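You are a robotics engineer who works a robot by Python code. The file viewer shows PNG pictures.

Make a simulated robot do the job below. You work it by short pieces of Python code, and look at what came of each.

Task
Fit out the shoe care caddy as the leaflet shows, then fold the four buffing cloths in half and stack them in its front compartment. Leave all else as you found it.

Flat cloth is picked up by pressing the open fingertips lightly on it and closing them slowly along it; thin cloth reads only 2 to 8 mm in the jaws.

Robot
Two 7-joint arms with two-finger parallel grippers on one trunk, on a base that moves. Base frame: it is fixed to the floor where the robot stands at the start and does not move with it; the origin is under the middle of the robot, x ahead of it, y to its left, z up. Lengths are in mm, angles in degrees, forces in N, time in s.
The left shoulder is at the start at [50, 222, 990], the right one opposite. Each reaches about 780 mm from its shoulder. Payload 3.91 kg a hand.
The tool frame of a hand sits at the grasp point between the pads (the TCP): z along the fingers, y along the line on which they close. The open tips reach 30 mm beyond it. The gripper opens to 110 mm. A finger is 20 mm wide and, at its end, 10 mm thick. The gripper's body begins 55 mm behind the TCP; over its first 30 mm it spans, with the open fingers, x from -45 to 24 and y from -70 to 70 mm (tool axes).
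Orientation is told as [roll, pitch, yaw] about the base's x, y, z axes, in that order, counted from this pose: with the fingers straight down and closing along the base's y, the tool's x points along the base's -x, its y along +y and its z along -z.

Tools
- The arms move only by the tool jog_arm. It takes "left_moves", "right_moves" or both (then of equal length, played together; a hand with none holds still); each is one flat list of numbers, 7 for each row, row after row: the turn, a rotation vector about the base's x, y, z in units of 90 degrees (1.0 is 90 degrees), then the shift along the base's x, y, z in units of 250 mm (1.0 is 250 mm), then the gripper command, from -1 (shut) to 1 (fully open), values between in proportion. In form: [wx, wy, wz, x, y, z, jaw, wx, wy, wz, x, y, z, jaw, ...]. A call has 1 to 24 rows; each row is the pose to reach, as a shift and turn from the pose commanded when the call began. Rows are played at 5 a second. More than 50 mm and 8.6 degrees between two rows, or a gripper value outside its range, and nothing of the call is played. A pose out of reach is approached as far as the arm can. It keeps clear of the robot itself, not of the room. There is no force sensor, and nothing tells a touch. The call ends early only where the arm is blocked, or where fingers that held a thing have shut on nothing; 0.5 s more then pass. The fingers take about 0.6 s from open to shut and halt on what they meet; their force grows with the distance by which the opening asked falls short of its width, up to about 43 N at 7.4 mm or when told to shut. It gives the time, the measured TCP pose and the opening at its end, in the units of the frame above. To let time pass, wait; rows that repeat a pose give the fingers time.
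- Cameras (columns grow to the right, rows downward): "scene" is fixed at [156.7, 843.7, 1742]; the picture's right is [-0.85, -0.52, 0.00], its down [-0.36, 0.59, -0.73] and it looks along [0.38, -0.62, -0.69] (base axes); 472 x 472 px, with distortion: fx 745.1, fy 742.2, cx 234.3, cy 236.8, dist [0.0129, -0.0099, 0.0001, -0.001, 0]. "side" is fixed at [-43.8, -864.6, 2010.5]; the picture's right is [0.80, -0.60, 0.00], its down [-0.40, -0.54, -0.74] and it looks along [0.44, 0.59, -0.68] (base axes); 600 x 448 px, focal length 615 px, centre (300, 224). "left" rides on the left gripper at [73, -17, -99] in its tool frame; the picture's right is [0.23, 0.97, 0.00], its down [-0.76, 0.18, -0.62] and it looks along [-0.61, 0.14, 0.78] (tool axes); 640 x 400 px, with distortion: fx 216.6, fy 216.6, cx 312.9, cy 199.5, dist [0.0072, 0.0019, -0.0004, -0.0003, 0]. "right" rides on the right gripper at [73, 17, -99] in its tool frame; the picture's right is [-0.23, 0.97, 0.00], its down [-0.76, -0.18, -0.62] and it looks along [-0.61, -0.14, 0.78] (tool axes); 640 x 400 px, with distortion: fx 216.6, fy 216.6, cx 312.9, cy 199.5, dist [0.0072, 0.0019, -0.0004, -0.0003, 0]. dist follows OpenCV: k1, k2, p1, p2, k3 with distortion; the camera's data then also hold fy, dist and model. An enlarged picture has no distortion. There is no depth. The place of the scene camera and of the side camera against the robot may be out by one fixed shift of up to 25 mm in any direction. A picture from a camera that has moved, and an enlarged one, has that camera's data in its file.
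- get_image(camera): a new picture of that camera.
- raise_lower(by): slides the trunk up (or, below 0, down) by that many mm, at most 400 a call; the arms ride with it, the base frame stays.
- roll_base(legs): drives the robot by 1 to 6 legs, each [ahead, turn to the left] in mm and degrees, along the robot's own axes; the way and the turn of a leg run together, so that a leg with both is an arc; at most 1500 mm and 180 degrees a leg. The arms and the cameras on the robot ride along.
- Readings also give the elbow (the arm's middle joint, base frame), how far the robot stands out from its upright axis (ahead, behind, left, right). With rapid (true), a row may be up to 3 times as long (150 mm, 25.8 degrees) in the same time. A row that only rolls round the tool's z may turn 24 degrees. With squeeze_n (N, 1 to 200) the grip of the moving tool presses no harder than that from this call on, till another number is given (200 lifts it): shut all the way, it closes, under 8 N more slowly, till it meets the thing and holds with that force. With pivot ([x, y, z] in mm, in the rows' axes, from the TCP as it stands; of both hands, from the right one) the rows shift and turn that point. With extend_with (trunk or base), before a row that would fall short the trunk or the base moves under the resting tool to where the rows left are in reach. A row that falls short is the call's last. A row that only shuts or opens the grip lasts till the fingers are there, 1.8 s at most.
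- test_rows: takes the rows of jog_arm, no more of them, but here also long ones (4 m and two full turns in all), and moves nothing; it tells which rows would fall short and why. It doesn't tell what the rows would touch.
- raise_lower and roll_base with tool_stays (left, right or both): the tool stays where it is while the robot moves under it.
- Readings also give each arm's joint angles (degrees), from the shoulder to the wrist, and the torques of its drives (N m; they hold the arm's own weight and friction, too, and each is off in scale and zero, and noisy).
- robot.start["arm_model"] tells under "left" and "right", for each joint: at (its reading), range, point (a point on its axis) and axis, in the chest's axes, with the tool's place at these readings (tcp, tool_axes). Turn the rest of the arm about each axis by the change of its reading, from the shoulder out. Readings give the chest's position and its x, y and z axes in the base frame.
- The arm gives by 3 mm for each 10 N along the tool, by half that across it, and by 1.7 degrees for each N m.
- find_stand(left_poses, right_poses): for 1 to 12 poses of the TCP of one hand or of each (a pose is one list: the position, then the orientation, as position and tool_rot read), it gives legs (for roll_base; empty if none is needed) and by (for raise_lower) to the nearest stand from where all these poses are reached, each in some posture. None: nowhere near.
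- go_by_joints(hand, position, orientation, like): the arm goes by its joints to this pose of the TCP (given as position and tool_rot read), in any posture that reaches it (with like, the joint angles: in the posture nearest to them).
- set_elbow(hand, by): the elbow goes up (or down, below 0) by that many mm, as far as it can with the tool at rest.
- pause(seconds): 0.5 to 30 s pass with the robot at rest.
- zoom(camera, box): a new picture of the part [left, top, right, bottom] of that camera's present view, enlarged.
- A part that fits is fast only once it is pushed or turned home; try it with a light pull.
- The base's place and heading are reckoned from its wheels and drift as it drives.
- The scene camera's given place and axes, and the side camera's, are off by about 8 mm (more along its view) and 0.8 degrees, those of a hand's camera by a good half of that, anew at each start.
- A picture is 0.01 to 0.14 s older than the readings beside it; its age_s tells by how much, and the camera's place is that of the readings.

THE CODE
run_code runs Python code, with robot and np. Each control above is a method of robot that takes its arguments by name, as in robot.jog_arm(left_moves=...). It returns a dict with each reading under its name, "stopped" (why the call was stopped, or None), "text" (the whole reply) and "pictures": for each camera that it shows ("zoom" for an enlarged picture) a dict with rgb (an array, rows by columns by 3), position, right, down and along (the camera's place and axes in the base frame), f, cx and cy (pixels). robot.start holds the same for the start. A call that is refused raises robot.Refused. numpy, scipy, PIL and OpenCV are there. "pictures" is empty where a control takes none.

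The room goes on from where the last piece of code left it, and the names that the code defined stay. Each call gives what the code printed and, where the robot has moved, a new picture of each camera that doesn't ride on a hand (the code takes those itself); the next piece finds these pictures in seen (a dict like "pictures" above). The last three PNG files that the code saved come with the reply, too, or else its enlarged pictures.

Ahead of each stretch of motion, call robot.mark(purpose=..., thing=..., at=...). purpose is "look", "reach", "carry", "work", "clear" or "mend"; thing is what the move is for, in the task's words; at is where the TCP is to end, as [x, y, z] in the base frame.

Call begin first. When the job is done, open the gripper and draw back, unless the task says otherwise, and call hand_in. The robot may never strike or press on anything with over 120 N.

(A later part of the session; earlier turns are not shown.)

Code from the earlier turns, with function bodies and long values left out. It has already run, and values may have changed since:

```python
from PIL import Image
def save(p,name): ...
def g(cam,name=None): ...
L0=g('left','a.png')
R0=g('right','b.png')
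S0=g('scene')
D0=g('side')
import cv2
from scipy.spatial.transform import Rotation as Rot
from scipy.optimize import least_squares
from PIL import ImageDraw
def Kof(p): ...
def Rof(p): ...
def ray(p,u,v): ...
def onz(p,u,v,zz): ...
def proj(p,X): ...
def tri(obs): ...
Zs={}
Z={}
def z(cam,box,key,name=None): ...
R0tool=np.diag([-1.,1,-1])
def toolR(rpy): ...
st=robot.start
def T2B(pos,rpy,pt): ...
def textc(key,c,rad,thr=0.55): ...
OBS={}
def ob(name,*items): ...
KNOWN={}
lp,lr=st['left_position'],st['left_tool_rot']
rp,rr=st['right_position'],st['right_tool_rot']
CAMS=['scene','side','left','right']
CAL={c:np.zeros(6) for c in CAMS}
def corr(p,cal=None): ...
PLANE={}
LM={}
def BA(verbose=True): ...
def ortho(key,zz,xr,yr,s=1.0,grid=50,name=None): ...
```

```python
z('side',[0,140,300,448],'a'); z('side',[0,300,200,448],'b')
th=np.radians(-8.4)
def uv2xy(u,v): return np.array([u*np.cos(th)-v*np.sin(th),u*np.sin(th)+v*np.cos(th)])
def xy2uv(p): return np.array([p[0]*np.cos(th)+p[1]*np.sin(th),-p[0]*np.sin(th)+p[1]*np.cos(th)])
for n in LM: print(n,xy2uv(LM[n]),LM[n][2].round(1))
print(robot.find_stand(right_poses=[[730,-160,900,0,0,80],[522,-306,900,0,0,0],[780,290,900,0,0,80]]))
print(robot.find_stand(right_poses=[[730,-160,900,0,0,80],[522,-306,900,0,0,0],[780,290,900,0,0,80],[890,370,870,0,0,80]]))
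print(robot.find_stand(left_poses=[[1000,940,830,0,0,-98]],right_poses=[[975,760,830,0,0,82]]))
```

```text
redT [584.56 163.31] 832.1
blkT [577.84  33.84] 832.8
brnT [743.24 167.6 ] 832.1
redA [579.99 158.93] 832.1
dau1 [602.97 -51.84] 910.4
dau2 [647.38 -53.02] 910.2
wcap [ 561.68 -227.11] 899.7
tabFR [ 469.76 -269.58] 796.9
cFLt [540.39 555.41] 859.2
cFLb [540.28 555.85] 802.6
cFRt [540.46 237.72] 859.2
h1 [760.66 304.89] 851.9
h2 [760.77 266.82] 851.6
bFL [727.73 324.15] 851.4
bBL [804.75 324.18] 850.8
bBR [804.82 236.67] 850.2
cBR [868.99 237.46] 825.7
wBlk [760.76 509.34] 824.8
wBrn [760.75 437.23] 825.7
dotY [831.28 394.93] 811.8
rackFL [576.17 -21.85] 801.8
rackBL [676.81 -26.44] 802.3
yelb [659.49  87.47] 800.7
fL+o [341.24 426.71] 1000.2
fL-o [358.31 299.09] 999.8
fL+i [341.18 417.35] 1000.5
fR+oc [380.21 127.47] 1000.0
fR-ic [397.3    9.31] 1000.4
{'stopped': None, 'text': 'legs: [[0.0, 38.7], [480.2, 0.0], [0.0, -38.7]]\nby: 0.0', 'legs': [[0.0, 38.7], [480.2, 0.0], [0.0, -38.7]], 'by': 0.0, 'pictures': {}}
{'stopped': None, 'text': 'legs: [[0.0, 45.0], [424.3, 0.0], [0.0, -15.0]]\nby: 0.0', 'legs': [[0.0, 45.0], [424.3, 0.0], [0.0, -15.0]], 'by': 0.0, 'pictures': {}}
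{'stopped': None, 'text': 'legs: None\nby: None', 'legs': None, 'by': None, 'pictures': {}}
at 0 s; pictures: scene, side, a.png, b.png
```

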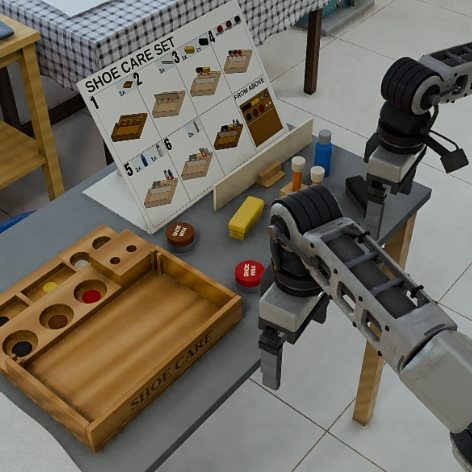

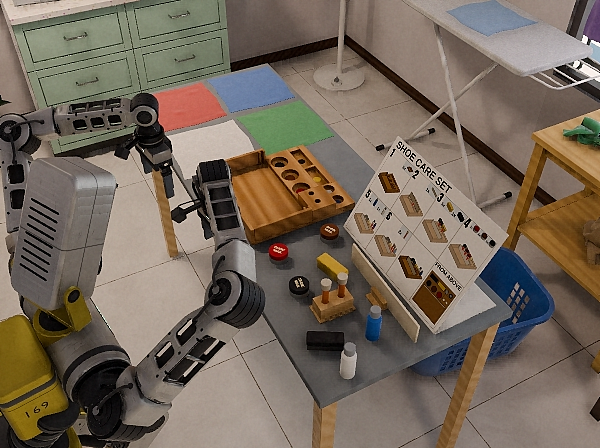

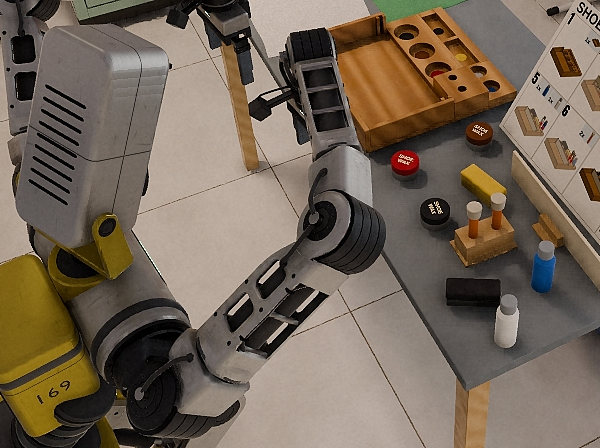

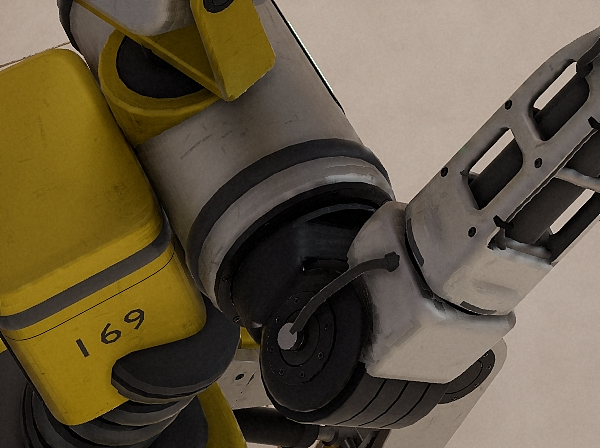

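```python
def ony(p,u,v,yy):
    o,r=ray(p,u,v); return o+r*(yy-o[1])/r[1]
qb=corr('b')
for nm,(u,v),ys in [('bellows',(120,435),[0,-50,-80]),('ybox corner',(205,320),[-60,-100]),('ybox corner2',(60,422),[-60,-100]),('chest front',(385,180),[-100,-150]),('base?',(500,345),[-150,-250]),('yel low',(225,420),[0,-100])]:
    print(nm,[ony(qb,u,v,y) for y in ys])
I=Image.fromarray(Z['D0']['rgb'].astype(np.uint8)).resize((1200,896),Image.BICUBIC); d=ImageDraw.Draw(I)
q=corr('D0')
for x,col in[(0,'red'),(100,'green'),(200,'blue')]:
    P=proj(q,[[x,0,zz] for zz in range(0,1301,100)])*2
    d.line([tuple(p) for p in P],fill=col)
    for p,zz in zip(P,range(0,1301,100)): d.text(tuple(p),str(zz),fill=col)
I.crop((0,300,700,896)).save('a.png')
AM=st['arm_model']
def fk(hand,qdeg,full=False):
    m=AM[hand]; T=np.eye(4); pts=[]
    for i in range(7):
        a=np.array(m['axis'][i]);a/=np.linalg.norm(a);p=np.array(m['point'][i])
        pts.append(T[:3,:3]@p+T[:3,3])
        Ri=Rot.from_rotvec(a*np.radians(qdeg[i]-m['at'][i])).as_matrix(); Ti=np.eye(4);Ti[:3,:3]=Ri;Ti[:3,3]=p-Ri@p; T=T@Ti
    pos=T[:3,:3]@np.array(m['tcp'])+T[:3,3]; R=T[:3,:3]@np.array(m['tool_axes']).T
    return (pos,R,np.array(pts)) if full else (pos,R)
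for h in('left','right'):
    for e in (2,10,20,30,45):
        qq=np.array(AM[h]['at']);qq[3]=e; P=fk(h,qq,True)[2]; print(h,e,np.linalg.norm(P[5]-P[1]),np.linalg.norm(P[3]-P[1]),np.linalg.norm(P[5]-P[3]))
```

```text
bellows [array([-99.48,   0.  , 701.99]), array([-95.92, -50.  , 776.27]), array([-93.79, -80.  , 820.83])]
ybox corner [array([-16.58, -60.  , 861.86]), array([ -17.61, -100.  ,  917.79])]
ybox corner2 [array([-121.75,  -60.  ,  839.41]), array([-117.59, -100.  ,  896.45])]
chest front [array([ 116.3 , -100.  ,  958.97]), array([ 106.31, -150.  , 1026.21])]
base? [array([ 148.02, -150.  ,  785.78]), array([ 122.25, -250.  ,  953.65])]
yel low [array([-32.38,   0.  , 648.75]), array([ -32.97, -100.  ,  803.43])]
left 2 586.2389717332345 298.2801535469633 288.71844416316736
left 10 586.8934872072152 298.2801535469633 288.7184441631674
left 20 583.6927830319759 298.2801535469633 288.71844416316736
left 30 576.0510323845052 298.2801535469633 288.71844416316736
left 45 556.397919920761 298.2801535469633 288.71844416316736
right 2 586.1581065452656 298.3144146701597 288.59786901500155
right 10 586.8051879245554 298.3144146701597 288.5978690150015
right 20 583.5958352080418 298.3144146701597 288.5978690150015
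right 30 575.9462135367324 298.3144146701597 288.59786901500155
right 45 556.2828856405151 298.3144146701597 288.5978690150016
at 0 s; pictures: a.png
```

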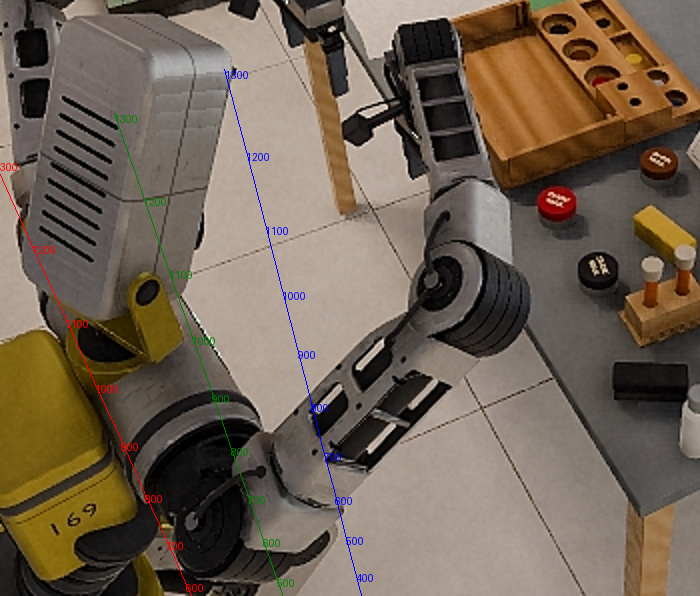

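```python
def jac(hand,q):
    m=AM[hand]; T=np.eye(4); pts=[];axs=[]
    for i in range(7):
        a=np.array(m['axis'][i]);a=a/np.linalg.norm(a);p=np.array(m['point'][i])
        pts.append(T[:3,:3]@p+T[:3,3]); axs.append(T[:3,:3]@a)
        t=np.radians(q[i]-m['at'][i]); K=np.array([[0,-a[2],a[1]],[a[2],0,-a[0]],[-a[1],a[0],0]])
        Ri=np.eye(3)+np.sin(t)*K+(1-np.cos(t))*K@K; Ti=np.eye(4);Ti[:3,:3]=Ri;Ti[:3,3]=p-Ri@p; T=T@Ti
    pos=T[:3,:3]@np.array(m['tcp'])+T[:3,3]; R=T[:3,:3]@np.array(m['tool_axes']).T
    pts=np.array(pts);axs=np.array(axs)
    J=np.vstack([np.cross(axs,pos-pts).T/300,axs.T])
    return pos,R,pts,J
def ik(hand,pos,R,q0,iters=120,null=0.3):
    rg=np.array(AM[hand]['range']); q=np.array(q0,float)
    for it in range(iters):
        p,Rc,pts,J=jac(hand,q)
        e=np.concatenate([(pos-p)/300,Rot.from_matrix(R@Rc.T).as_rotvec()])
        Ji=J.T@np.linalg.inv(J@J.T+1e-3*np.eye(6))
        gr=np.exp(-(q-rg[:,0])/15)-np.exp(-(rg[:,1]-q)/15); gr[3]=0
        dq=Ji@e+(np.eye(7)-np.linalg.pinv(J)@J)@gr*null*(it<iters-10)
        n=np.abs(dq).max(); dq*=min(1,0.2/max(n,1e-9)); q=np.clip(q+np.degrees(dq),rg[:,0],rg[:,1])
    p,Rc,pts,J=jac(hand,q)
    err=np.linalg.norm(pos-p)+np.degrees(np.linalg.norm(Rot.from_matrix(R@Rc.T).as_rotvec()))
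    return q,err,np.minimum(q-rg[:,0],rg[:,1]-q),pts
qz=corr('d5'); qs=corr('s3')
ob('dvLt',('d5',165,52),('s3',47,236,2)); ob('dvRt',('d5',408,359,2),('s3',353,24,2))
ob('dvRb',('d5',394,421),('s3',351,101,2))
ob('bcap',('d5',246,297),('s3',393,73))
for n in['dvLt','dvRt','dvRb','bcap']:
    X,e=tri([(corr(k),u,v) for k,u,v,s in OBS[n]]); print(n,xy2uv(X),X[2],e)
def evalstand(u0,v0,hd,zc,items,hand='right'):
    q=np.array(AM[hand]['at']); Rz=Rot.from_euler('z',-hd,degrees=True).as_matrix()
    for nm,u,v,zz,yaw in items:
        q,err,mg,pts=ik(hand,Rz@np.array([u-u0,v-v0,zz-zc]),Rz@toolR([0,0,yaw]),q,60)
        print(f'{nm:8s} err {err:5.1f} marg {mg.min():5.1f} j{mg.argmin()+1}',q.round(0),'elbow',(Rz.T@pts[3]+[u0,v0,zc]).round(0))
items=[('div',745,-50,875,90),('divup',722,396,960,90),('divin',722,396,880,90),('yel',685,50,845,90),('yelin',831,395,855,90),('blk',540,-140,845,45),('blkin',831,495,855,90),('blkup',831,495,900,90),
('red',585,163,848,0),('redin',761,365,856,0),('brn',743,167,848,0),('blkt',578,34,848,0),('blktin',761,509,856,0),('blue',660,-170,900,60),('bluein',835,265,910,90),('white',562,-227,900,45),('whiteup',562,-227,1030,45),('whitein',835,315,910,90),('dau',603,-52,915,90),('dauin',761,305,990,90)]
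for s in [(300,440,0,990),(300,440,0,1090),(280,440,10,1060)]:
    print(s); evalstand(*s,items)
```

```text
dvLt [751.79  60.21] 867.1138990670513 [0.04 0.04]
dvRt [ 743.35 -234.7 ] 866.564812452499 [0.52 0.52]
dvRb [ 741.46 -236.06] 805.2709302577276 [1.2 1.2]
bcap [ 666.64 -167.63] 897.9527167817592 [0.33 0.33]
(300, 440, 0, 990)
div      err  92.9 marg   0.0 j7 [ 106.   71.  -97.   77.  -87.   99. -172.] elbow [ 460.  -58. 1018.]
divup    err  22.9 marg   0.0 j7 [  98.   18.  -70.   90.  -81.  112. -172.] elbow [ 635.  144. 1039.]
divin    err  22.3 marg   0.0 j7 [  94.   21.  -80.   96.  -85.  101. -172.] elbow [ 633.  127. 1013.]
yel      err  69.3 marg   0.0 j7 [  88.   79.  -79.  108.  -88.   99. -172.] elbow [426. -71. 991.]
yelin    err  44.7 marg   0.0 j7 [  95.   12.  -87.   65.  -88.   96. -172.] elbow [ 644.  176. 1015.]
blk      err  63.9 marg   0.0 j7 [  89.  111.  -81.  100.  -88.   98. -172.] elbow [263. -68. 995.]
blkin    err  45.8 marg   0.0 j7 [  95.   -8.  -87.   44.  -88.   95. -172.] elbow [ 641.  279. 1018.]
blkup    err  47.7 marg   0.0 j7 [ 100.  -10.  -85.   40.  -87.  100. -172.] elbow [ 636.  288. 1041.]
red      err   0.0 marg   5.7 j4 [ 103.   80.  -91.  138.  -80.   96. -121.] elbow [ 420.  -72. 1005.]
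redin    err   0.0 marg  31.3 j6 [ 108.   24. -104.   91.  -74.   84. -116.] elbow [ 618.  116. 1072.]
brn      err   0.0 marg  26.4 j6 [ 108.   57. -105.  102.  -80.   89. -136.] elbow [ 523.  -20. 1042.]
blkt     err   0.0 marg  16.9 j4 [  79.  101.  -70.  127.  -83.   96. -153.] elbow [ 314.  -78. 1004.]
blktin   err   0.0 marg  20.9 j2 [ 104.   -2. -100.   68.  -73.   86. -111.] elbow [ 638.  248. 1061.]
blue     err  84.2 marg   0.0 j7 [ 117.   84. -100.   69.  -93.  106. -172.] elbow [ 398.  -76. 1010.]
bluein   err  55.5 marg   0.0 j7 [  99.   29.  -83.   71.  -86.  103. -172.] elbow [ 615.   89. 1034.]
white    err  81.8 marg   0.0 j7 [  88.   97.  -68.   70.  -97.  109. -172.] elbow [331. -80. 999.]
whiteup  err 153.8 marg   0.0 j6 [ 142.   73.  -96.   31. -111.  115. -172.] elbow [ 417.  -61. 1073.]
whitein  err  51.2 marg   0.0 j7 [  99.   22.  -83.   69.  -86.  102. -172.] elbow [ 629.  123. 1037.]
dau      err  88.0 marg   0.0 j7 [  99.   96.  -76.  105.  -85.  113. -172.] elbow [339. -80. 993.]
dauin    err  41.2 marg   0.0 j6 [ 102.   28.  -70.   84.  -81.  115. -172.] elbow [ 614.   92. 1052.]
(300, 440, 0, 1090)
div      err  92.5 marg   0.0 j7 [  95.   73. -102.   79.  -87.   84. -172.] elbow [ 458.  -60. 1096.]
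divup    err  22.3 marg   0.0 j7 [  93.   22.  -83.   97.  -86.   98. -172.] elbow [ 633.  125. 1109.]
divin    err  22.2 marg   0.0 j7 [  92.   22.  -96.   98.  -89.   84. -172.] elbow [ 633.  123. 1099.]
yel      err  69.1 marg   0.0 j7 [  93.   79. -104.  108.  -93.   79. -172.] elbow [ 428.  -70. 1089.]
yelin    err  44.6 marg   0.0 j7 [  88.   12.  -96.   65.  -89.   83. -172.] elbow [ 645.  176. 1077.]
blk      err  63.8 marg   0.0 j7 [  83.  110.  -96.  100.  -90.   77. -172.] elbow [ 267.  -69. 1098.]
blkin    err  45.5 marg   0.0 j7 [  87.   -8.  -94.   45.  -90.   85. -172.] elbow [ 642.  278. 1071.]
blkup    err  45.0 marg   0.0 j7 [  91.   -7.  -91.   46.  -89.   89. -172.] elbow [ 643.  276. 1093.]
red      err   0.0 marg   5.9 j4 [  81.   80.  -94.  138. -100.   83. -121.] elbow [ 422.  -72. 1078.]
redin    err   0.0 marg  35.8 j6 [  93.   24. -102.   91.  -88.   79. -114.] elbow [ 629.  114. 1099.]
brn      err   0.0 marg  35.0 j6 [  91.   57. -101.  102.  -92.   80. -135.] elbow [ 529.  -20. 1089.]
blkt     err   0.0 marg  17.1 j4 [  70.  100.  -84.  127.  -95.   77. -152.] elbow [ 320.  -79. 1103.]
blktin   err   0.0 marg  21.2 j2 [  90.   -2.  -99.   69.  -87.   82. -110.] elbow [ 647.  247. 1086.]
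blue     err  83.0 marg   0.0 j7 [  98.   87.  -99.   73.  -89.   89. -172.] elbow [ 386.  -78. 1092.]
bluein   err  54.2 marg   0.0 j7 [  92.   32.  -91.   76.  -88.   90. -172.] elbow [ 614.   79. 1098.]
white    err  80.4 marg   0.0 j7 [  89.  101.  -89.   74.  -90.   90. -172.] elbow [ 314.  -78. 1091.]
whiteup  err  83.0 marg   0.0 j7 [  81.   95.  -55.   68. -100.  115. -172.] elbow [ 342.  -80. 1103.]
whitein  err  49.7 marg   0.0 j7 [  91.   25.  -90.   73.  -89.   91. -172.] elbow [ 629.  112. 1096.]
dau      err  89.1 marg   0.0 j7 [  91.  100.  -88.  110.  -89.   93. -172.] elbow [ 316.  -79. 1091.]
dauin    err  37.1 marg   0.0 j7 [  94.   34.  -79.   94.  -85.  103. -172.] elbow [ 608.   69. 1114.]
(280, 440, 10, 1060)
div      err  93.6 marg   0.0 j7 [ 105.   87. -105.   82.  -89.   90. -172.] elbow [ 456.  -55. 1065.]
divup    err  19.7 marg   0.0 j7 [  94.   34.  -79.  102.  -83.  103. -172.] elbow [ 646.  125. 1084.]
divin    err  19.8 marg   0.0 j7 [  93.   36.  -92.  104.  -88.   89. -172.] elbow [ 644.  118. 1073.]
yel      err  71.0 marg   0.0 j7 [  88.   94.  -93.  111.  -92.   85. -172.] elbow [ 421.  -64. 1059.]
yelin    err  40.9 marg   0.0 j7 [  90.   27.  -93.   74.  -89.   87. -172.] elbow [ 659.  164. 1060.]
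blk      err  67.3 marg   0.0 j7 [  86.  124.  -93.  100.  -89.   83. -172.] elbow [ 267.  -51. 1069.]
blkin    err  39.4 marg   0.0 j7 [  90.    8.  -93.   57.  -89.   88. -172.] elbow [ 665.  259. 1057.]
blkup    err  39.6 marg   0.0 j7 [  93.    8.  -89.   57.  -88.   93. -172.] elbow [ 664.  259. 1077.]
red      err   0.0 marg   1.9 j4 [  75.   96.  -82.  142.  -94.   85. -123.] elbow [ 411.  -65. 1065.]
redin    err   0.0 marg  33.0 j6 [  97.   38. -102.   98.  -86.   82. -111.] elbow [ 638.  107. 1085.]
brn      err   0.0 marg  30.1 j6 [  93.   72.  -98.  107.  -90.   85. -135.] elbow [ 527.  -23. 1064.]
blkt     err   0.0 marg  15.0 j4 [  66.  116.  -79.  129.  -88.   75. -156.] elbow [ 315.  -59. 1110.]
blktin   err   0.0 marg  32.7 j6 [  95.   12. -100.   77.  -83.   82. -106.] elbow [ 665.  239. 1082.]
blue     err  85.4 marg   0.0 j7 [  97.   99.  -89.   73.  -93.   97. -172.] elbow [ 392.  -67. 1057.]
bluein   err  52.3 marg   0.0 j7 [  94.   46.  -89.   81.  -88.   95. -172.] elbow [ 621.   73. 1076.]
white    err  83.7 marg   0.0 j7 [  85.  112.  -82.   72.  -89.   94. -172.] elbow [ 323.  -65. 1070.]
whiteup  err  86.8 marg   0.0 j7 [  58.  111.  -43.   63.  -88.  110. -172.] elbow [ 346.  -61. 1122.]
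whitein  err  47.3 marg   0.0 j7 [  92.   39.  -86.   79.  -89.   96. -172.] elbow [ 639.  105. 1072.]
dau      err  91.9 marg   0.0 j7 [  93.  113.  -83.  110.  -88.   99. -172.] elbow [ 319.  -64. 1058.]
dauin    err  35.3 marg   0.0 j7 [  96.   46.  -76.   97.  -83.  108. -172.] elbow [ 619.   71. 1089.]
at 0 s; pictures: none, as the robot has not moved
```

```python
items=[('div',747,-87,875,-90),('divlift',700,-60,1000,-90),('divup',722,396,960,-90),('divin',722,396,880,-90),('yel',685,50,845,-80),('yelin',831,395,855,-90),('blk',540,-140,845,-40),('blkin',831,495,855,-90),('blkup',831,495,930,-90),
('red',585,163,848,0),('redin',761,365,856,0),('brn',743,167,848,0),('blkt',578,34,848,0),('blktin',761,509,856,0),('blue',667,-168,900,-90),('bluein',835,265,910,-90),('white',562,-227,900,-90),('whiteup',562,-227,1000,-90),('whitein',835,315,910,-90),('dau',603,-52,915,-90),('dauin',761,305,990,-90)]
for s in [(300,430,0,990),(300,430,0,1070)]:
    print(s); evalstand(*s,items)
p=uv2xy(300,430)-np.array([-2.1,1.5]); print(p,np.degrees(np.arctan2(p[1],p[0])),np.linalg.norm(p))
```

```text
(300, 430, 0, 990)
div      err   0.0 marg  18.2 j6 [ 112.   70. -106.   71.  -85.   97.  -90.] elbow [ 461.  -66. 1029.]
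divlift  err   0.0 marg   2.4 j6 [ 140.   70. -118.   77.  -79.  113.  -85.] elbow [ 435.  -65. 1076.]
divup    err   0.0 marg  27.0 j6 [ 124.   17. -105.   89.  -57.   88.  -23.] elbow [ 592.  138. 1149.]
divin    err   0.0 marg  32.7 j6 [ 114.   19. -104.   95.  -68.   82.  -18.] elbow [ 616.  130. 1101.]
yel      err   0.0 marg  20.4 j6 [ 107.   78. -101.  109.  -85.   95.  -69.] elbow [ 428.  -79. 1010.]
yelin    err   0.0 marg  28.8 j6 [ 104.    9. -104.   63.  -72.   86.  -38.] elbow [ 639.  180. 1058.]
blk      err   0.0 marg  22.4 j7 [  67.  113.  -68.  102.  -81.   89. -150.] elbow [ 259.  -73. 1036.]
blkin    err   0.0 marg  12.2 j2 [ 99. -11. -97.  41. -78.  91. -39.] elbow [ 635.  283. 1034.]
blkup    err   0.0 marg   7.9 j2 [ 108.  -15. -101.   31.  -67.   97.  -44.] elbow [ 619.  304. 1076.]
red      err   0.0 marg   5.3 j4 [ 109.   78.  -98.  139.  -79.   94. -119.] elbow [ 429.  -79. 1014.]
redin    err   0.0 marg  31.6 j6 [ 108.   22. -104.   90.  -73.   83. -115.] elbow [ 621.  114. 1073.]
brn      err   0.0 marg  26.8 j6 [ 108.   55. -105.  102.  -80.   88. -134.] elbow [ 528.  -26. 1043.]
blkt     err   0.0 marg  15.5 j4 [  81.  100.  -71.  128.  -83.   97. -151.] elbow [ 319.  -89. 1001.]
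blktin   err   0.0 marg  18.9 j2 [ 104.   -4. -100.   66.  -73.   86. -112.] elbow [ 637.  249. 1059.]
blue     err   0.0 marg   9.0 j6 [ 116.   83. -100.   70.  -92.  106. -103.] elbow [ 402.  -85. 1012.]
bluein   err   0.0 marg  24.8 j6 [ 113.   27. -108.   71.  -68.   90.  -49.] elbow [ 605.   91. 1092.]
white    err   0.0 marg   9.2 j6 [  71.  100.  -56.   73.  -91.  106. -116.] elbow [ 321.  -88. 1012.]
whiteup  err  64.0 marg   0.0 j6 [ 128.   86.  -83.   61. -113.  115. -123.] elbow [ 382.  -88. 1018.]
whitein  err   0.0 marg  25.1 j6 [ 112.   20. -107.   68.  -67.   90.  -45.] elbow [ 618.  125. 1093.]
dau      err   0.0 marg   4.4 j6 [ 83.  96. -61. 107. -83. 111. -78.] elbow [ 336.  -90. 1002.]
dauin    err   0.0 marg  21.3 j6 [ 127.   27. -109.   84.  -58.   94.  -38.] elbow [ 572.   89. 1151.]
(300, 430, 0, 1070)
div      err   0.0 marg  28.2 j6 [  97.   72. -101.   73.  -87.   87.  -89.] elbow [ 459.  -70. 1080.]
divlift  err   0.0 marg   9.2 j6 [ 122.   77. -106.   86.  -84.  106.  -82.] elbow [ 423.  -79. 1110.]
divup    err   0.0 marg  32.4 j6 [ 113.   19. -104.   95.  -68.   83.  -18.] elbow [ 616.  129. 1180.]
divin    err   0.0 marg  36.4 j6 [ 102.   19. -104.   97.  -80.   79.  -14.] elbow [ 632.  127. 1124.]
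yel      err   0.0 marg  31.4 j6 [ 90.  78. -97. 109. -92.  84. -69.] elbow [ 429.  -80. 1068.]
yelin    err   0.0 marg  32.8 j2 [  93.   10. -101.   64.  -83.   82.  -36.] elbow [ 646.  176. 1083.]
blk      err   0.0 marg  23.1 j7 [  73.  111.  -86.  102.  -87.   77. -149.] elbow [ 265.  -77. 1097.]
blkin    err   0.0 marg  12.8 j2 [ 89. -10. -95.  42. -87.  86. -38.] elbow [ 639.  280. 1064.]
blkup    err   0.0 marg  12.2 j2 [100. -11. -99.  41. -75.  90. -39.] elbow [ 635.  283. 1115.]
red      err   0.0 marg   4.7 j4 [  90.   78.  -98.  139.  -96.   85. -118.] elbow [ 431.  -79. 1067.]
redin    err   0.0 marg  35.3 j6 [  96.   22. -103.   91.  -84.   80. -113.] elbow [ 631.  112. 1096.]
brn      err   0.0 marg  33.4 j6 [  94.   56. -102.  103.  -89.   82. -133.] elbow [ 534.  -27. 1080.]
blkt     err   0.0 marg  15.0 j4 [  74.  100.  -83.  129.  -93.   82. -150.] elbow [ 320.  -89. 1081.]
blktin   err   0.0 marg  19.3 j2 [  93.   -4.  -99.   67.  -84.   83. -110.] elbow [ 646.  247. 1080.]
blue     err   0.0 marg  21.6 j6 [  96.   86.  -92.   74.  -91.   93. -102.] elbow [ 390.  -88. 1073.]
bluein   err   0.0 marg  30.0 j6 [ 102.   29. -104.   75.  -78.   85.  -46.] elbow [ 615.   80. 1121.]
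white    err   0.0 marg  23.9 j6 [  78.  102.  -77.   77.  -88.   91. -115.] elbow [ 309.  -87. 1084.]
whiteup  err   0.0 marg  24.6 j6 [  23.  114.  -32.   72.  -67.   90. -120.] elbow [ 321.  -68. 1180.]
whitein  err 107.1 marg   0.0 j1 [-66. 147.  63.  76. -66.  76. -43.] elbow [ 591.   61. 1167.]
dau      err   0.0 marg   8.3 j6 [-39.  77.  54. 111. -94. 107. -79.] elbow [ 328.  -86. 1024.]
dauin    err  24.5 marg   0.0 j2 [-59. 147.  67.  92. -63.  83. -34.] elbow [ 576.   61. 1199.]
[361.7  380.06] 46.418262984936455 524.6639710379407
at 0 s; pictures: none, as the robot has not moved
```

```python
z('right',[0,0,320,200],'rf1');z('right',[300,0,620,200],'rf2');z('left',[150,0,470,200],'lf1');z('left',[380,0,640,200],'lf2')
z('side',[60,230,330,448],'df1'); z('scene',[200,260,412,472],'sf1')
ims=[ortho(k,0,(200,1100),(-500,1100),0.4,100) for k in('R0','L0','D0','S0')]
W,H=ims[0].size; I=Image.new('RGB',(2*W,2*H))
for i,m in enumerate(ims): I.paste(m,((i%2)*W,(i//2)*H))
I.save('a.png')
```

```text
at 0 s; pictures: df1.png, sf1.png, a.png
```

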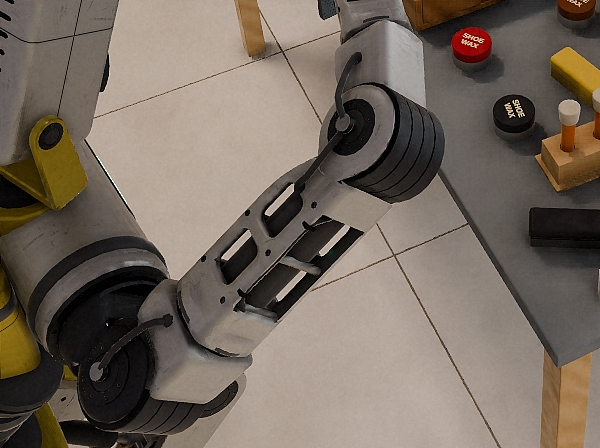

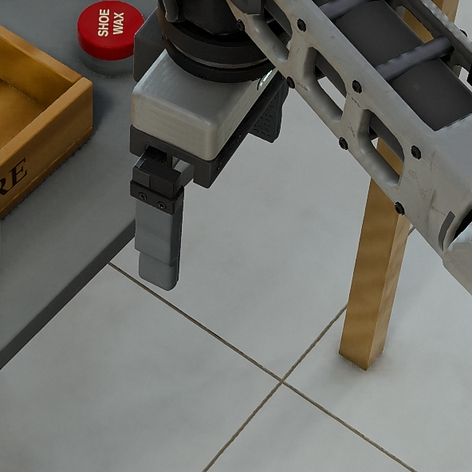

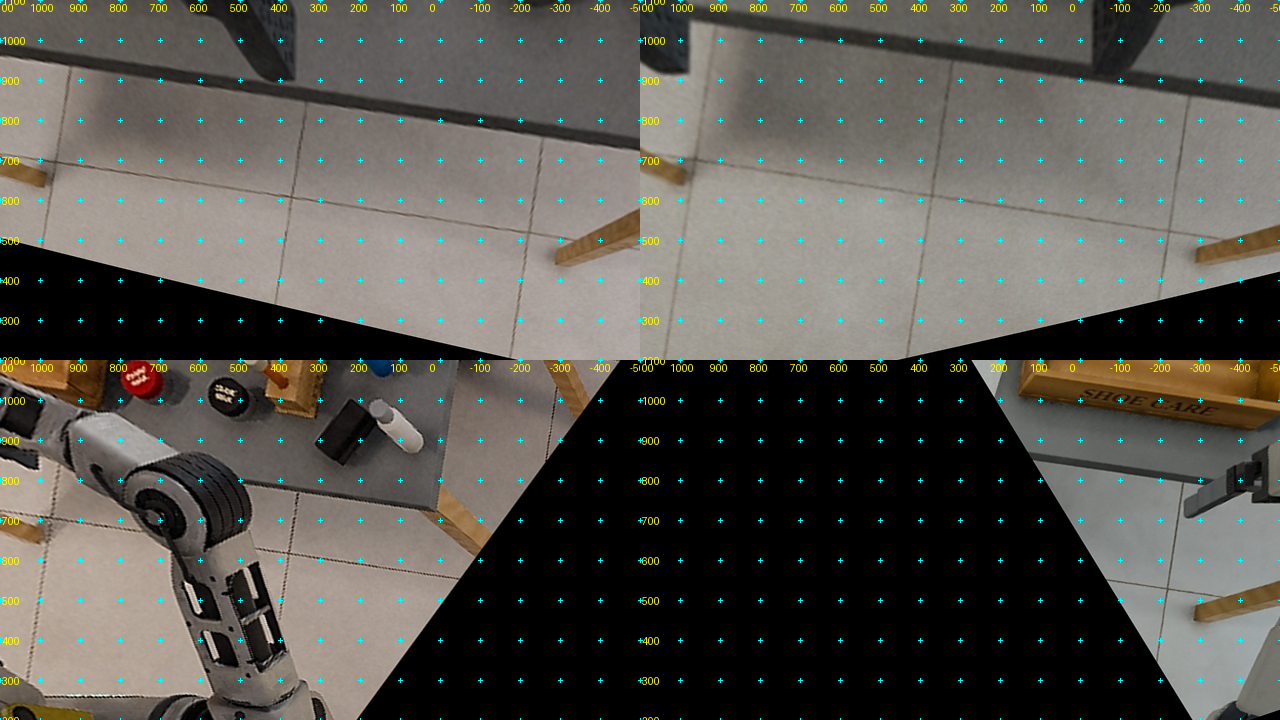

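```python
from scipy.ndimage import gaussian_filter, gaussian_filter1d
def cross(key,c,half=55):
    q=corr(key); c=xy2uv(c); g_=np.arange(-half,half+.1,1.0); U,V=np.meshgrid(g_,g_,indexing='ij')
    xy=uv2xy(c[0]+U.ravel(),c[1]+V.ravel()); uv=proj(q,np.stack([xy[0],xy[1],0*xy[0]],1)).astype(np.float32).reshape(U.shape+(2,))
    H,W=q['rgb'].shape[:2]
    if uv.min()<0 or uv[...,0].max()>W or uv[...,1].max()>H: return None
    im=cv2.remap(q['rgb'].astype(np.float32).mean(2),uv[...,0],uv[...,1],cv2.INTER_CUBIC)
    out=[]
    for ax in(1,0):
        pr=np.median(im,axis=ax); pr=gaussian_filter1d(pr,1.5)-gaussian_filter1d(pr,6); pr[:25]=0;pr[-25:]=0; i=pr.argmin()
        out.append(g_[i]+0.5*(pr[i-1]-pr[i+1])/(pr[i-1]-2*pr[i]+pr[i+1]))
    xy=uv2xy(c[0]+out[0],c[1]+out[1]); print(key,xy,out); return proj(q,[[xy[0],xy[1],0]])[0]
for n,c,keys in[('t1',(520,-222),['rf1','lf1','sf1']),('t2',(612,371),['rf2','lf1','df1']),('t3',(700,965),['rf2','lf2','df1'])]:
    OBS.pop(n,None)
    for k in keys:
        r=cross(k,c,45)
        if r is not None: ob(n,(k,r[0],r[1],0.7))
    PLANE[n]=(0,0.5)
# per-stand offsets: true = Rz(dth) about robot origin + shift
STAND={0:dict(o=np.array([-2.1,1.5,0]),d=np.zeros(3))}; CURST=0
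def st_T(s,d=None):
    S=STAND[s]; d=S['d'] if d is None else d
    R=Rot.from_euler('z',d[2],degrees=True).as_matrix(); return R,S['o']-R@S['o']+np.array([d[0],d[1],0])
def corr(p,cal=None,sd=None):
    if isinstance(p,str): p=Z[p]
    c=(cal or CAL)[p['cam']]; R=Rof(p); q=dict(p)
    Rn=Rot.from_rotvec(np.radians(c[:3])).as_matrix()@R; pos=np.array(p['position'])+R.T@c[3:]
    s=p.get('stand',0)
    if p['cam'] in('left','right') and s:
        Rs,ts=st_T(s,None if sd is None else sd[s]); Rn=Rn@Rs.T; pos=Rs@pos+ts
    q['right'],q['down'],q['along']=Rn; q['position']=pos
    return q
KST={}
def BA(verbose=True):
    names=[n for n in OBS if len(OBS[n])>1 or n in KNOWN or n in PLANE]
    X0=[]
    for n in names:
        if n in LM: X0.append(LM[n])
        elif n in KNOWN: X0.append(KNOWN[n][0])
        elif n in PLANE: k,u,v,s=OBS[n][0]; X0.append(onz(corr(k),u,v,PLANE[n][0]))
        else: X0.append(tri([(corr(k),u,v) for k,u,v,s in OBS[n]])[0])
    keys=sorted({o[0] for n in names for o in OBS[n]})
    byk={k:np.array([(i,o[1],o[2],o[3]) for i,n in enumerate(names) for o in OBS[n] if o[0]==k]) for k in keys}
    Rs,Rd=Rof(Z['S0']),Rof(Z['D0']); sts=[s for s in STAND if s]; n0=27+3*len(sts)
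    def f(x,rep=False):
        cal={c:x[6*i:6*i+6] for i,c in enumerate(CAMS)}; sh=x[24:27]; sd={s:x[27+3*i:30+3*i] for i,s in enumerate(sts)}; X=x[n0:].reshape(-1,3); res=[]
        for k in keys:
            a=byk[k]; q=corr(k,cal,sd); e=proj(q,X[a[:,0].astype(int)])-a[:,1:3]; s=a[:,3]
            if Z[k]['cam'] in('left','right'):
                d=np.linalg.norm(X[a[:,0].astype(int)]-q['position'],axis=1); s=np.hypot(np.hypot(s,0.35*q['f']/d),q['f']*0.001)
            res.append((e/s[:,None]).ravel())
            if rep:
                for aa,ee,ss in zip(a,e,s):
                    if np.linalg.norm(ee)>2.2*ss: print('  big',names[int(aa[0])],k,ee)
        for c in('left','right'): res+= [cal[c][:3]/0.35,cal[c][3:]/3]
        res+=[cal['scene'][:3]/0.6,(cal['scene'][3:]-Rs@sh)/np.array([5,5,10]),cal['side'][:3]/0.6,(cal['side'][3:]-Rd@sh)/np.array([5,5,10]),sh/14]
        for s in sts: res.append(sd[s]/np.array([30,30,4]))
        for i,n in enumerate(names):
            if n in KNOWN:
                P=KNOWN[n][0]
                if KST.get(n,0): R_,t_=st_T(KST[n],sd[KST[n]]); P=R_@P+t_
                res.append((X[i]-P)/KNOWN[n][1])
            if n in PLANE: res.append([(X[i,2]-PLANE[n][0])/PLANE[n][1]])
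        return np.concatenate(res)
    x0=np.concatenate([np.concatenate([CAL[c] for c in CAMS]),np.zeros(3)]+[STAND[s]['d'] for s in sts]+[np.array(X0).ravel()])
    s=least_squares(f,x0,loss='soft_l1',f_scale=2,x_scale='jac',max_nfev=25)
    cov=np.linalg.pinv(s.jac.T@s.jac); sd=np.sqrt(np.diag(cov))
    for i,c in enumerate(CAMS): CAL[c]=s.x[6*i:6*i+6]; print(c,CAL[c],'+-',sd[6*i:6*i+6])
    for i,t in enumerate(sts): STAND[t]['d']=s.x[27+3*i:30+3*i]; print('stand',t,STAND[t]['d'],'+-',sd[27+3*i:30+3*i])
    print('shift',s.x[24:27],'rms',np.sqrt(np.mean(s.fun**2))); f(s.x,True)
    for i,n in enumerate(names):
        LM[n]=s.x[n0+3*i:n0+3+3*i]
        if verbose is True or (verbose and n in verbose): print(n,'uvz',np.append(xy2uv(LM[n]),LM[n][2]),sd[n0+3*i:n0+3+3*i])
BA()
```

```text
rf1 [ 519.91 -220.58] [np.float64(-0.2952953577041626), np.float64(1.3924901485443115)]
lf1 [ 523.6  -220.24] [np.float64(3.3073844015598297), np.float64(2.2642954289913177)]
sf1 [ 528.27 -216.96] [np.float64(7.446337670087814), np.float64(6.195615604519844)]
rf2 [608.96 372.4 ] [np.float64(-3.215153694152832), np.float64(0.9432669691741467)]
lf1 [613.06 373.34] [np.float64(0.7064156234264374), np.float64(2.471943199634552)]
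df1 [617.25 377.12] [np.float64(4.2986900806427), np.float64(6.825653046369553)]
rf2 [697.6  963.17] [np.float64(-2.106327012181282), np.float64(-2.15641987323761)]
lf2 [702.47 965.16] [np.float64(2.418797880411148), np.float64(0.517238199710846)]
df1 [706.05 971.04] [np.float64(5.098829336464405), np.float64(6.8604243993759155)]
scene [-0.14  0.02  0.18 -2.5  -2.47  8.66] +- [0.19 0.2  0.18 3.8  3.49 3.68]
side [ 0.82 -0.16  0.12 10.15  5.05 10.79] +- [0.19 0.19 0.21 5.2  4.94 5.38]
left [-0.17  0.25 -0.36 -2.86 -3.77 -0.18] +- [0.22 0.19 0.17 1.85 1.39 1.6 ]
right [ 0.2  -0.31  0.27  0.16 -0.11 -0.76] +- [0.22 0.18 0.16 1.66 1.29 1.67]
shift [ 7.17 -5.53 -5.8 ] rms 0.4374230732442764
redT uvz [583.57 162.99 831.36] [1.48 1.48 1.53]
blkT uvz [576.74  33.67 832.24] [1.64 1.72 1.68]
brnT uvz [742.25 166.98 830.33] [1.83 1.8  1.96]
redA uvz [578.98 158.61 831.33] [1.54 1.55 1.65]
dau1 uvz [602.11 -51.96 909.87] [1.69 1.94 1.87]
dau2 uvz [646.54 -53.15 909.43] [1.78 2.04 1.98]
wcap uvz [ 560.68 -226.68  898.98] [2.   2.37 2.26]
tabFR uvz [ 468.66 -268.84  796.39] [2.29 2.9  2.73]
cFLt uvz [539.25 555.32 858.88] [2.05 1.83 2.48]
cFLb uvz [538.84 555.64 802.49] [1.78 1.74 1.96]
cFRt uvz [539.72 237.44 858.46] [1.48 1.51 1.68]
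h1 uvz [759.95 304.21 849.71] [1.87 1.8  2.08]
h2 uvz [760.01 266.17 849.47] [1.86 1.8  2.06]
bFL uvz [727.04 323.5  849.34] [1.79 1.73 1.99]
bBL uvz [804.06 323.42 848.21] [1.99 1.9  2.22]
bBR uvz [804.02 235.97 847.85] [2.   1.94 2.23]
cBR uvz [868.07 236.59 822.97] [2.18 2.08 2.4 ]
wBlk uvz [760.17 508.48 822.08] [2.06 1.97 2.3 ]
wBrn uvz [760.06 436.41 823.17] [1.99 1.89 2.21]
dotY uvz [830.48 394.   808.92] [2.16 2.03 2.39]
rackFL uvz [575.03 -21.84 801.29] [2.27 2.42 2.54]
rackBL uvz [675.84 -26.48 801.61] [2.85 2.7  2.72]
yelb uvz [657.89  87.55 800.45] [2.06 2.04 2.21]
fL+o uvz [ 341.47  426.92 1000.15] [1.15 1.33 1.4 ]
fL-o uvz [358.41 299.23 999.95] [1.17 1.36 1.33]
fL+i uvz [ 341.4   417.4  1000.62] [1.2  1.4  1.35]
fR+oc uvz [ 380.34  127.52 1000.01] [1.17 1.64 1.6 ]
fR-ic uvz [ 397.38    9.26 1000.45] [1.29 1.75 1.63]
dvLt uvz [750.86  59.73 865.52] [2.06 2.11 2.29]
dvRt uvz [ 742.1  -235.04  865.7 ] [2.46 2.75 2.7 ]
dvRb uvz [ 740.16 -236.52  804.6 ] [2.54 2.71 2.76]
bcap uvz [ 665.61 -167.78  897.38] [2.04 2.39 2.25]
t1 uvz [ 548.74 -140.21   -0.01] [4.43 3.85 0.5 ]
t2 uvz [549.78 459.43   0.01] [4.26 3.63 0.5 ]
t3 uvz [ 551.3  1057.96   -0.  ] [4.72 5.34 0.5 ]
at 0 s; pictures: none, as the robot has not moved
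```

```python
cur=dict(st)
def upd(r):
    for k,v in r.items():
        if k not in('pictures',): cur[k]=v
    return r
def show(r=None):
    r=r or cur
    for k in('stopped','clock','left_position','left_tool_rot','left_width','left_joint angles','left_elbow','right_position','right_tool_rot','right_width','right_joint angles','right_elbow','robot x, y, heading','chest position'):
        if k in r: print(k,r[k],end='; ')
    print()
p=uv2xy(295,430)-np.array([-2.1,1.5]); a=np.degrees(np.arctan2(p[1],p[0]))
d=uv2xy(747,-87)
robot.mark(purpose='reach',thing='divider',at=[float(d[0]),float(d[1]),875])
r=upd(robot.raise_lower(by=90)); show(r)
r=upd(robot.roll_base(legs=[[0,float(a-0.2)],[float(np.linalg.norm(p)),0],[0,float(-8.4-a)]])); print(r['text'])
```

```text
stopped None; clock 1.6; left_position [398.9, 307.8, 1118.8]; left_tool_rot [0.0, 0.1, 0.0]; left_width 109.9; left_joint angles [-19.5, 134.4, 35.2, 94.7, 132.0, -93.5, 27.5]; left_elbow [138.0, 427.0, 1278.0]; right_position [403.5, 6.5, 1118.8]; right_tool_rot [-0.1, 0.0, 0.0]; right_width 109.9; right_joint angles [127.6, 9.6, -96.5, 78.3, -53.7, 97.7, -111.0]; right_elbow [287.0, -252.0, 1259.0]; robot x, y, heading [-2.1, 1.5, 0.2]; chest position [0.1, 0.0, 1079.5]; 
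clock: 11.1
left_position: [379.4, 877.1, 1120.0]
left_tool_rot: [0.0, 0.1, 47.8]
left_width: 109.9
left_joint angles: [-19.5, 134.5, 35.2, 94.5, 132.1, -93.7, 27.4]
left_joint torques: [8.99, 4.29, 3.31, -3.96, -0.01, -0.03, 0.01]
left_elbow: [116.0, 764.0, 1278.0]
right_position: [605.2, 677.9, 1119.5]
right_tool_rot: [0.0, 0.0, 47.8]
right_width: 109.9
right_joint angles: [127.6, 9.6, -96.4, 78.2, -53.7, 97.8, -111.0]
right_joint torques: [10.66, 3.95, 4.66, -3.66, 0.23, -0.05, -0.06]
right_elbow: [718.0, 417.0, 1259.0]
trunk travel left (down, up): [-322.0, 161.0]
robot x, y, heading: [336.3, 376.7, 47.6]
stands out: [450.0, 290.0, 500.0, 310.0]
chest position: [339.0, 375.0, 1079.5]
chest axes: [[0.6724, 0.7402, 0.0], [-0.7402, 0.6724, 0.0], [0.0, 0.0, 1.0]]
stopped in leg 2: the robot was blocked (the scanner: something stands in the base's way); the commanded pose is now the measured one
at 11 s; pictures: scene, side
```

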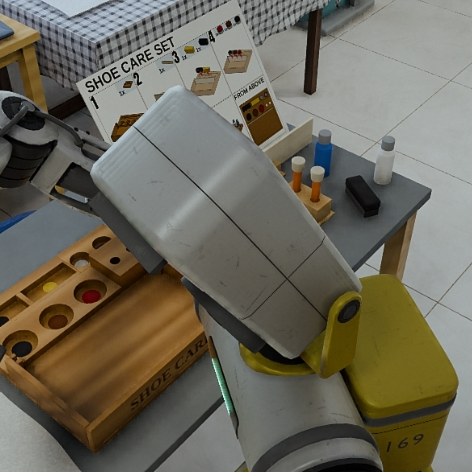

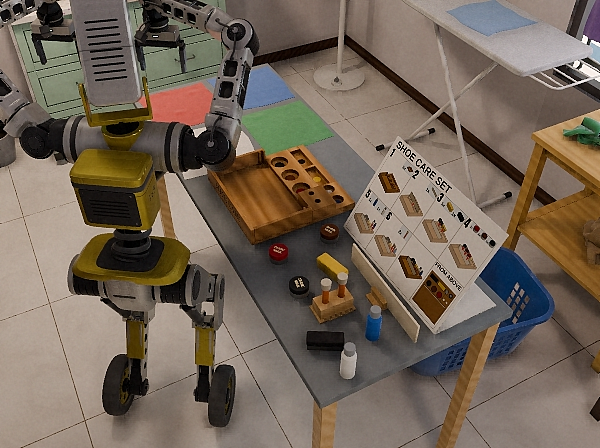

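```python
z('side',[50,200,290,440],'leg'); 
q=corr('leg'); I=Image.fromarray(Z['leg']['rgb'].astype(np.uint8)).resize((1200,896),Image.BICUBIC); d=ImageDraw.Draw(I)
o=np.array([336.3,376.7,0]); h=np.radians(47.6); fw=np.array([np.cos(h),np.sin(h),0]); lf=np.array([-np.sin(h),np.cos(h),0])
for y,col in[(0,'red'),(-200,'cyan'),(200,'green')]:
    for x in(0,):
        P=proj(q,[o+fw*x+lf*y+[0,0,zz] for zz in range(0,1001,100)])*2
        d.line([tuple(p) for p in P],fill=col)
        for p,zz in zip(P,range(0,1001,100)): d.text(tuple(p),str(zz),fill=col)
I.save('a.png')
z('scene',[230,250,472,472],'leg2')
```

```text
at 11 s; pictures: leg.png, a.png, leg2.png
```

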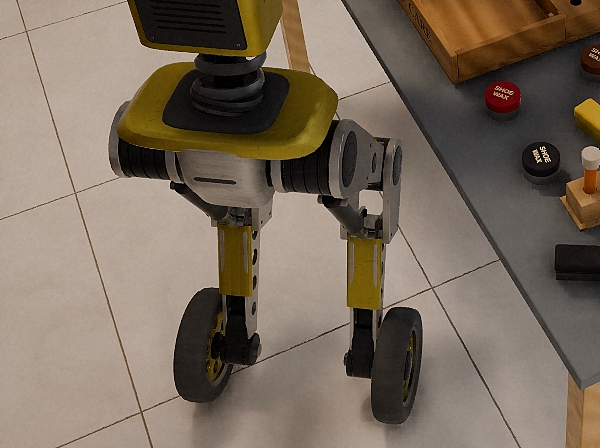

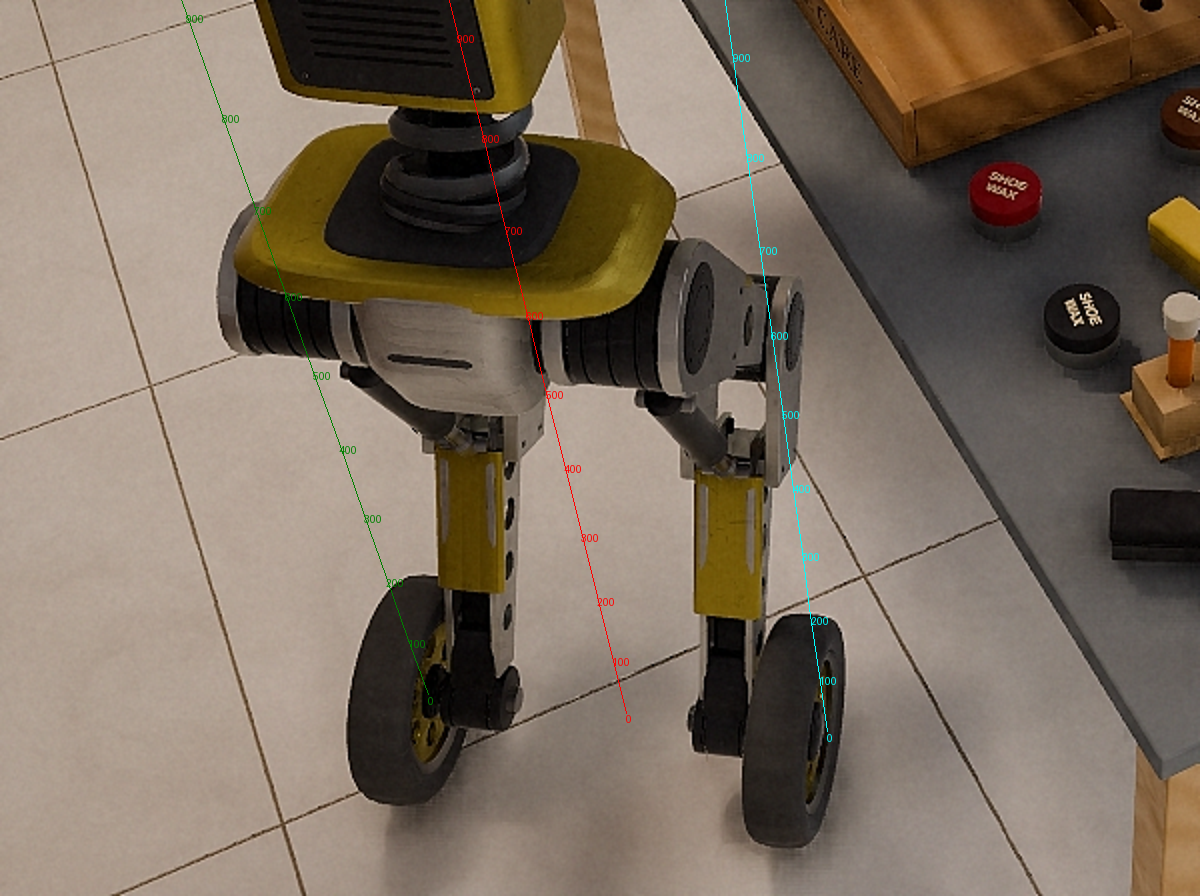

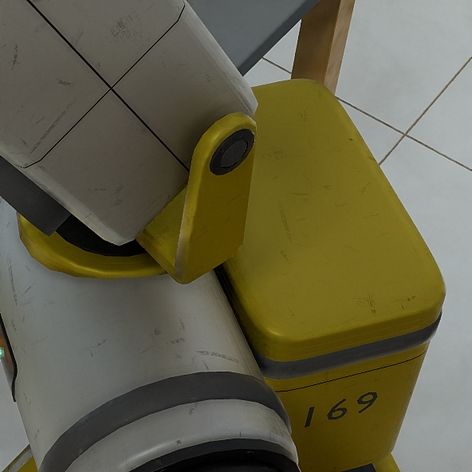

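```python
r=upd(robot.roll_base(legs=[[30,-56.0]])); print(r['text'])
CURST=1; STAND[1]=dict(o=np.array([*r['robot x, y, heading'][:2],0]),d=np.zeros(3))
def z(cam,box,key,name=None):
    p=dict(robot.zoom(camera=cam,box=[float(b) for b in box])['pictures']['zoom']); p['cam']=cam; p['stand']=CURST; p['cur']=dict(cur)
    Z[key]=p; save(p,name or key+'.png'); return p
def g(cam,key,name=None):
    p=dict(robot.get_image(camera=cam)['pictures'][cam]); p['cam']=cam; p['stand']=CURST; p['cur']=dict(cur)
    Z[key]=p; save(p,name or key+'.png'); return p
g('right','R1'); g('left','L1')
```

```text
clock: 14.2
left_position: [809.2, 625.5, 1120.1]
left_tool_rot: [0.0, 0.1, -9.1]
left_width: 109.9
left_joint angles: [-19.5, 134.5, 35.2, 94.5, 132.1, -93.7, 27.4]
left_joint torques: [9.42, 3.96, 3.11, -3.63, -0.08, -0.02, -0.01]
left_elbow: [570.0, 784.0, 1278.0]
right_position: [766.0, 327.5, 1119.3]
right_tool_rot: [0.0, 0.0, -9.1]
right_width: 109.9
right_joint angles: [127.5, 9.6, -96.4, 78.2, -53.8, 97.8, -111.0]
right_joint torques: [10.44, 3.5, 4.47, -3.72, 0.22, -0.03, -0.08]
right_elbow: [610.0, 90.0, 1259.0]
trunk travel left (down, up): [-322.0, 161.0]
robot x, y, heading: [365.6, 383.8, -9.1]
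stands out: [450.0, 290.0, 500.0, 310.0]
chest position: [366.7, 384.9, 1079.5]
chest axes: [[0.9874, -0.1585, -0.0001], [0.1585, 0.9874, 0.0001], [0.0, -0.0001, 1.0]]
at 14 s; pictures: scene, side, R1.png, L1.png
```

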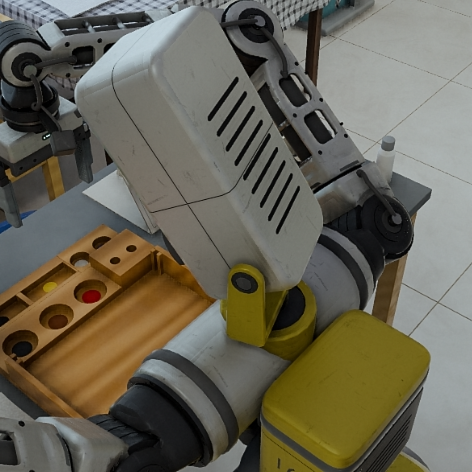

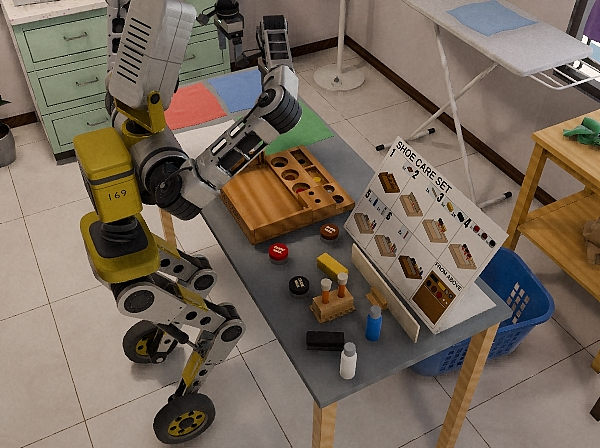

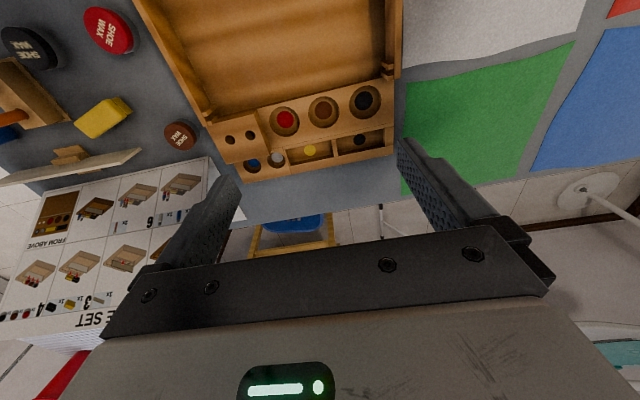

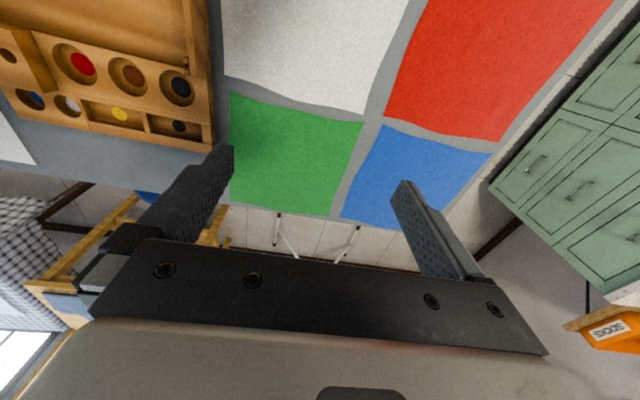

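```python
z('right',[190,80,330,190],'r4'); z('right',[290,55,420,175],'r5'); z('right',[0,0,220,200],'r6')
```

```text
at 14 s; pictures: r4.png, r5.png, r6.png
```

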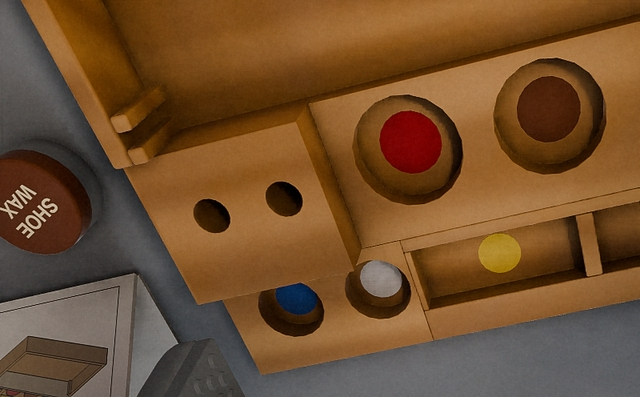

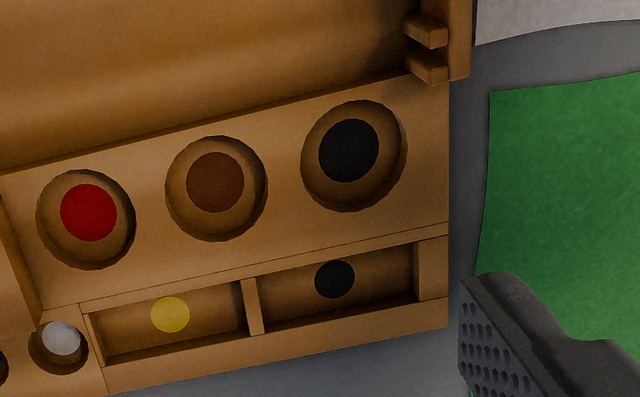

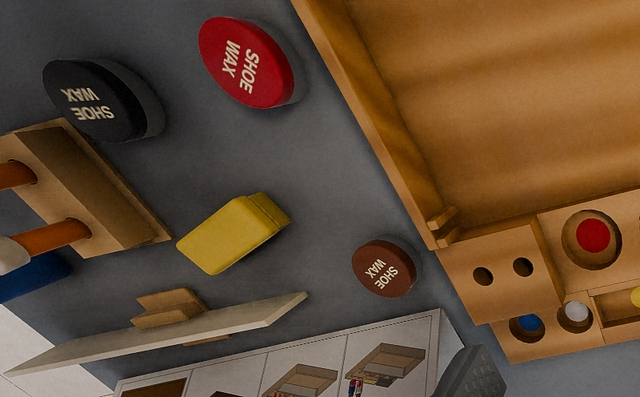

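```python
z('left',[0,20,130,130],'l4'); z('left',[100,35,240,160],'l5'); z('side',[235,135,315,195],'d6')
```

```text
at 14 s; pictures: l4.png, l5.png, d6.png
```

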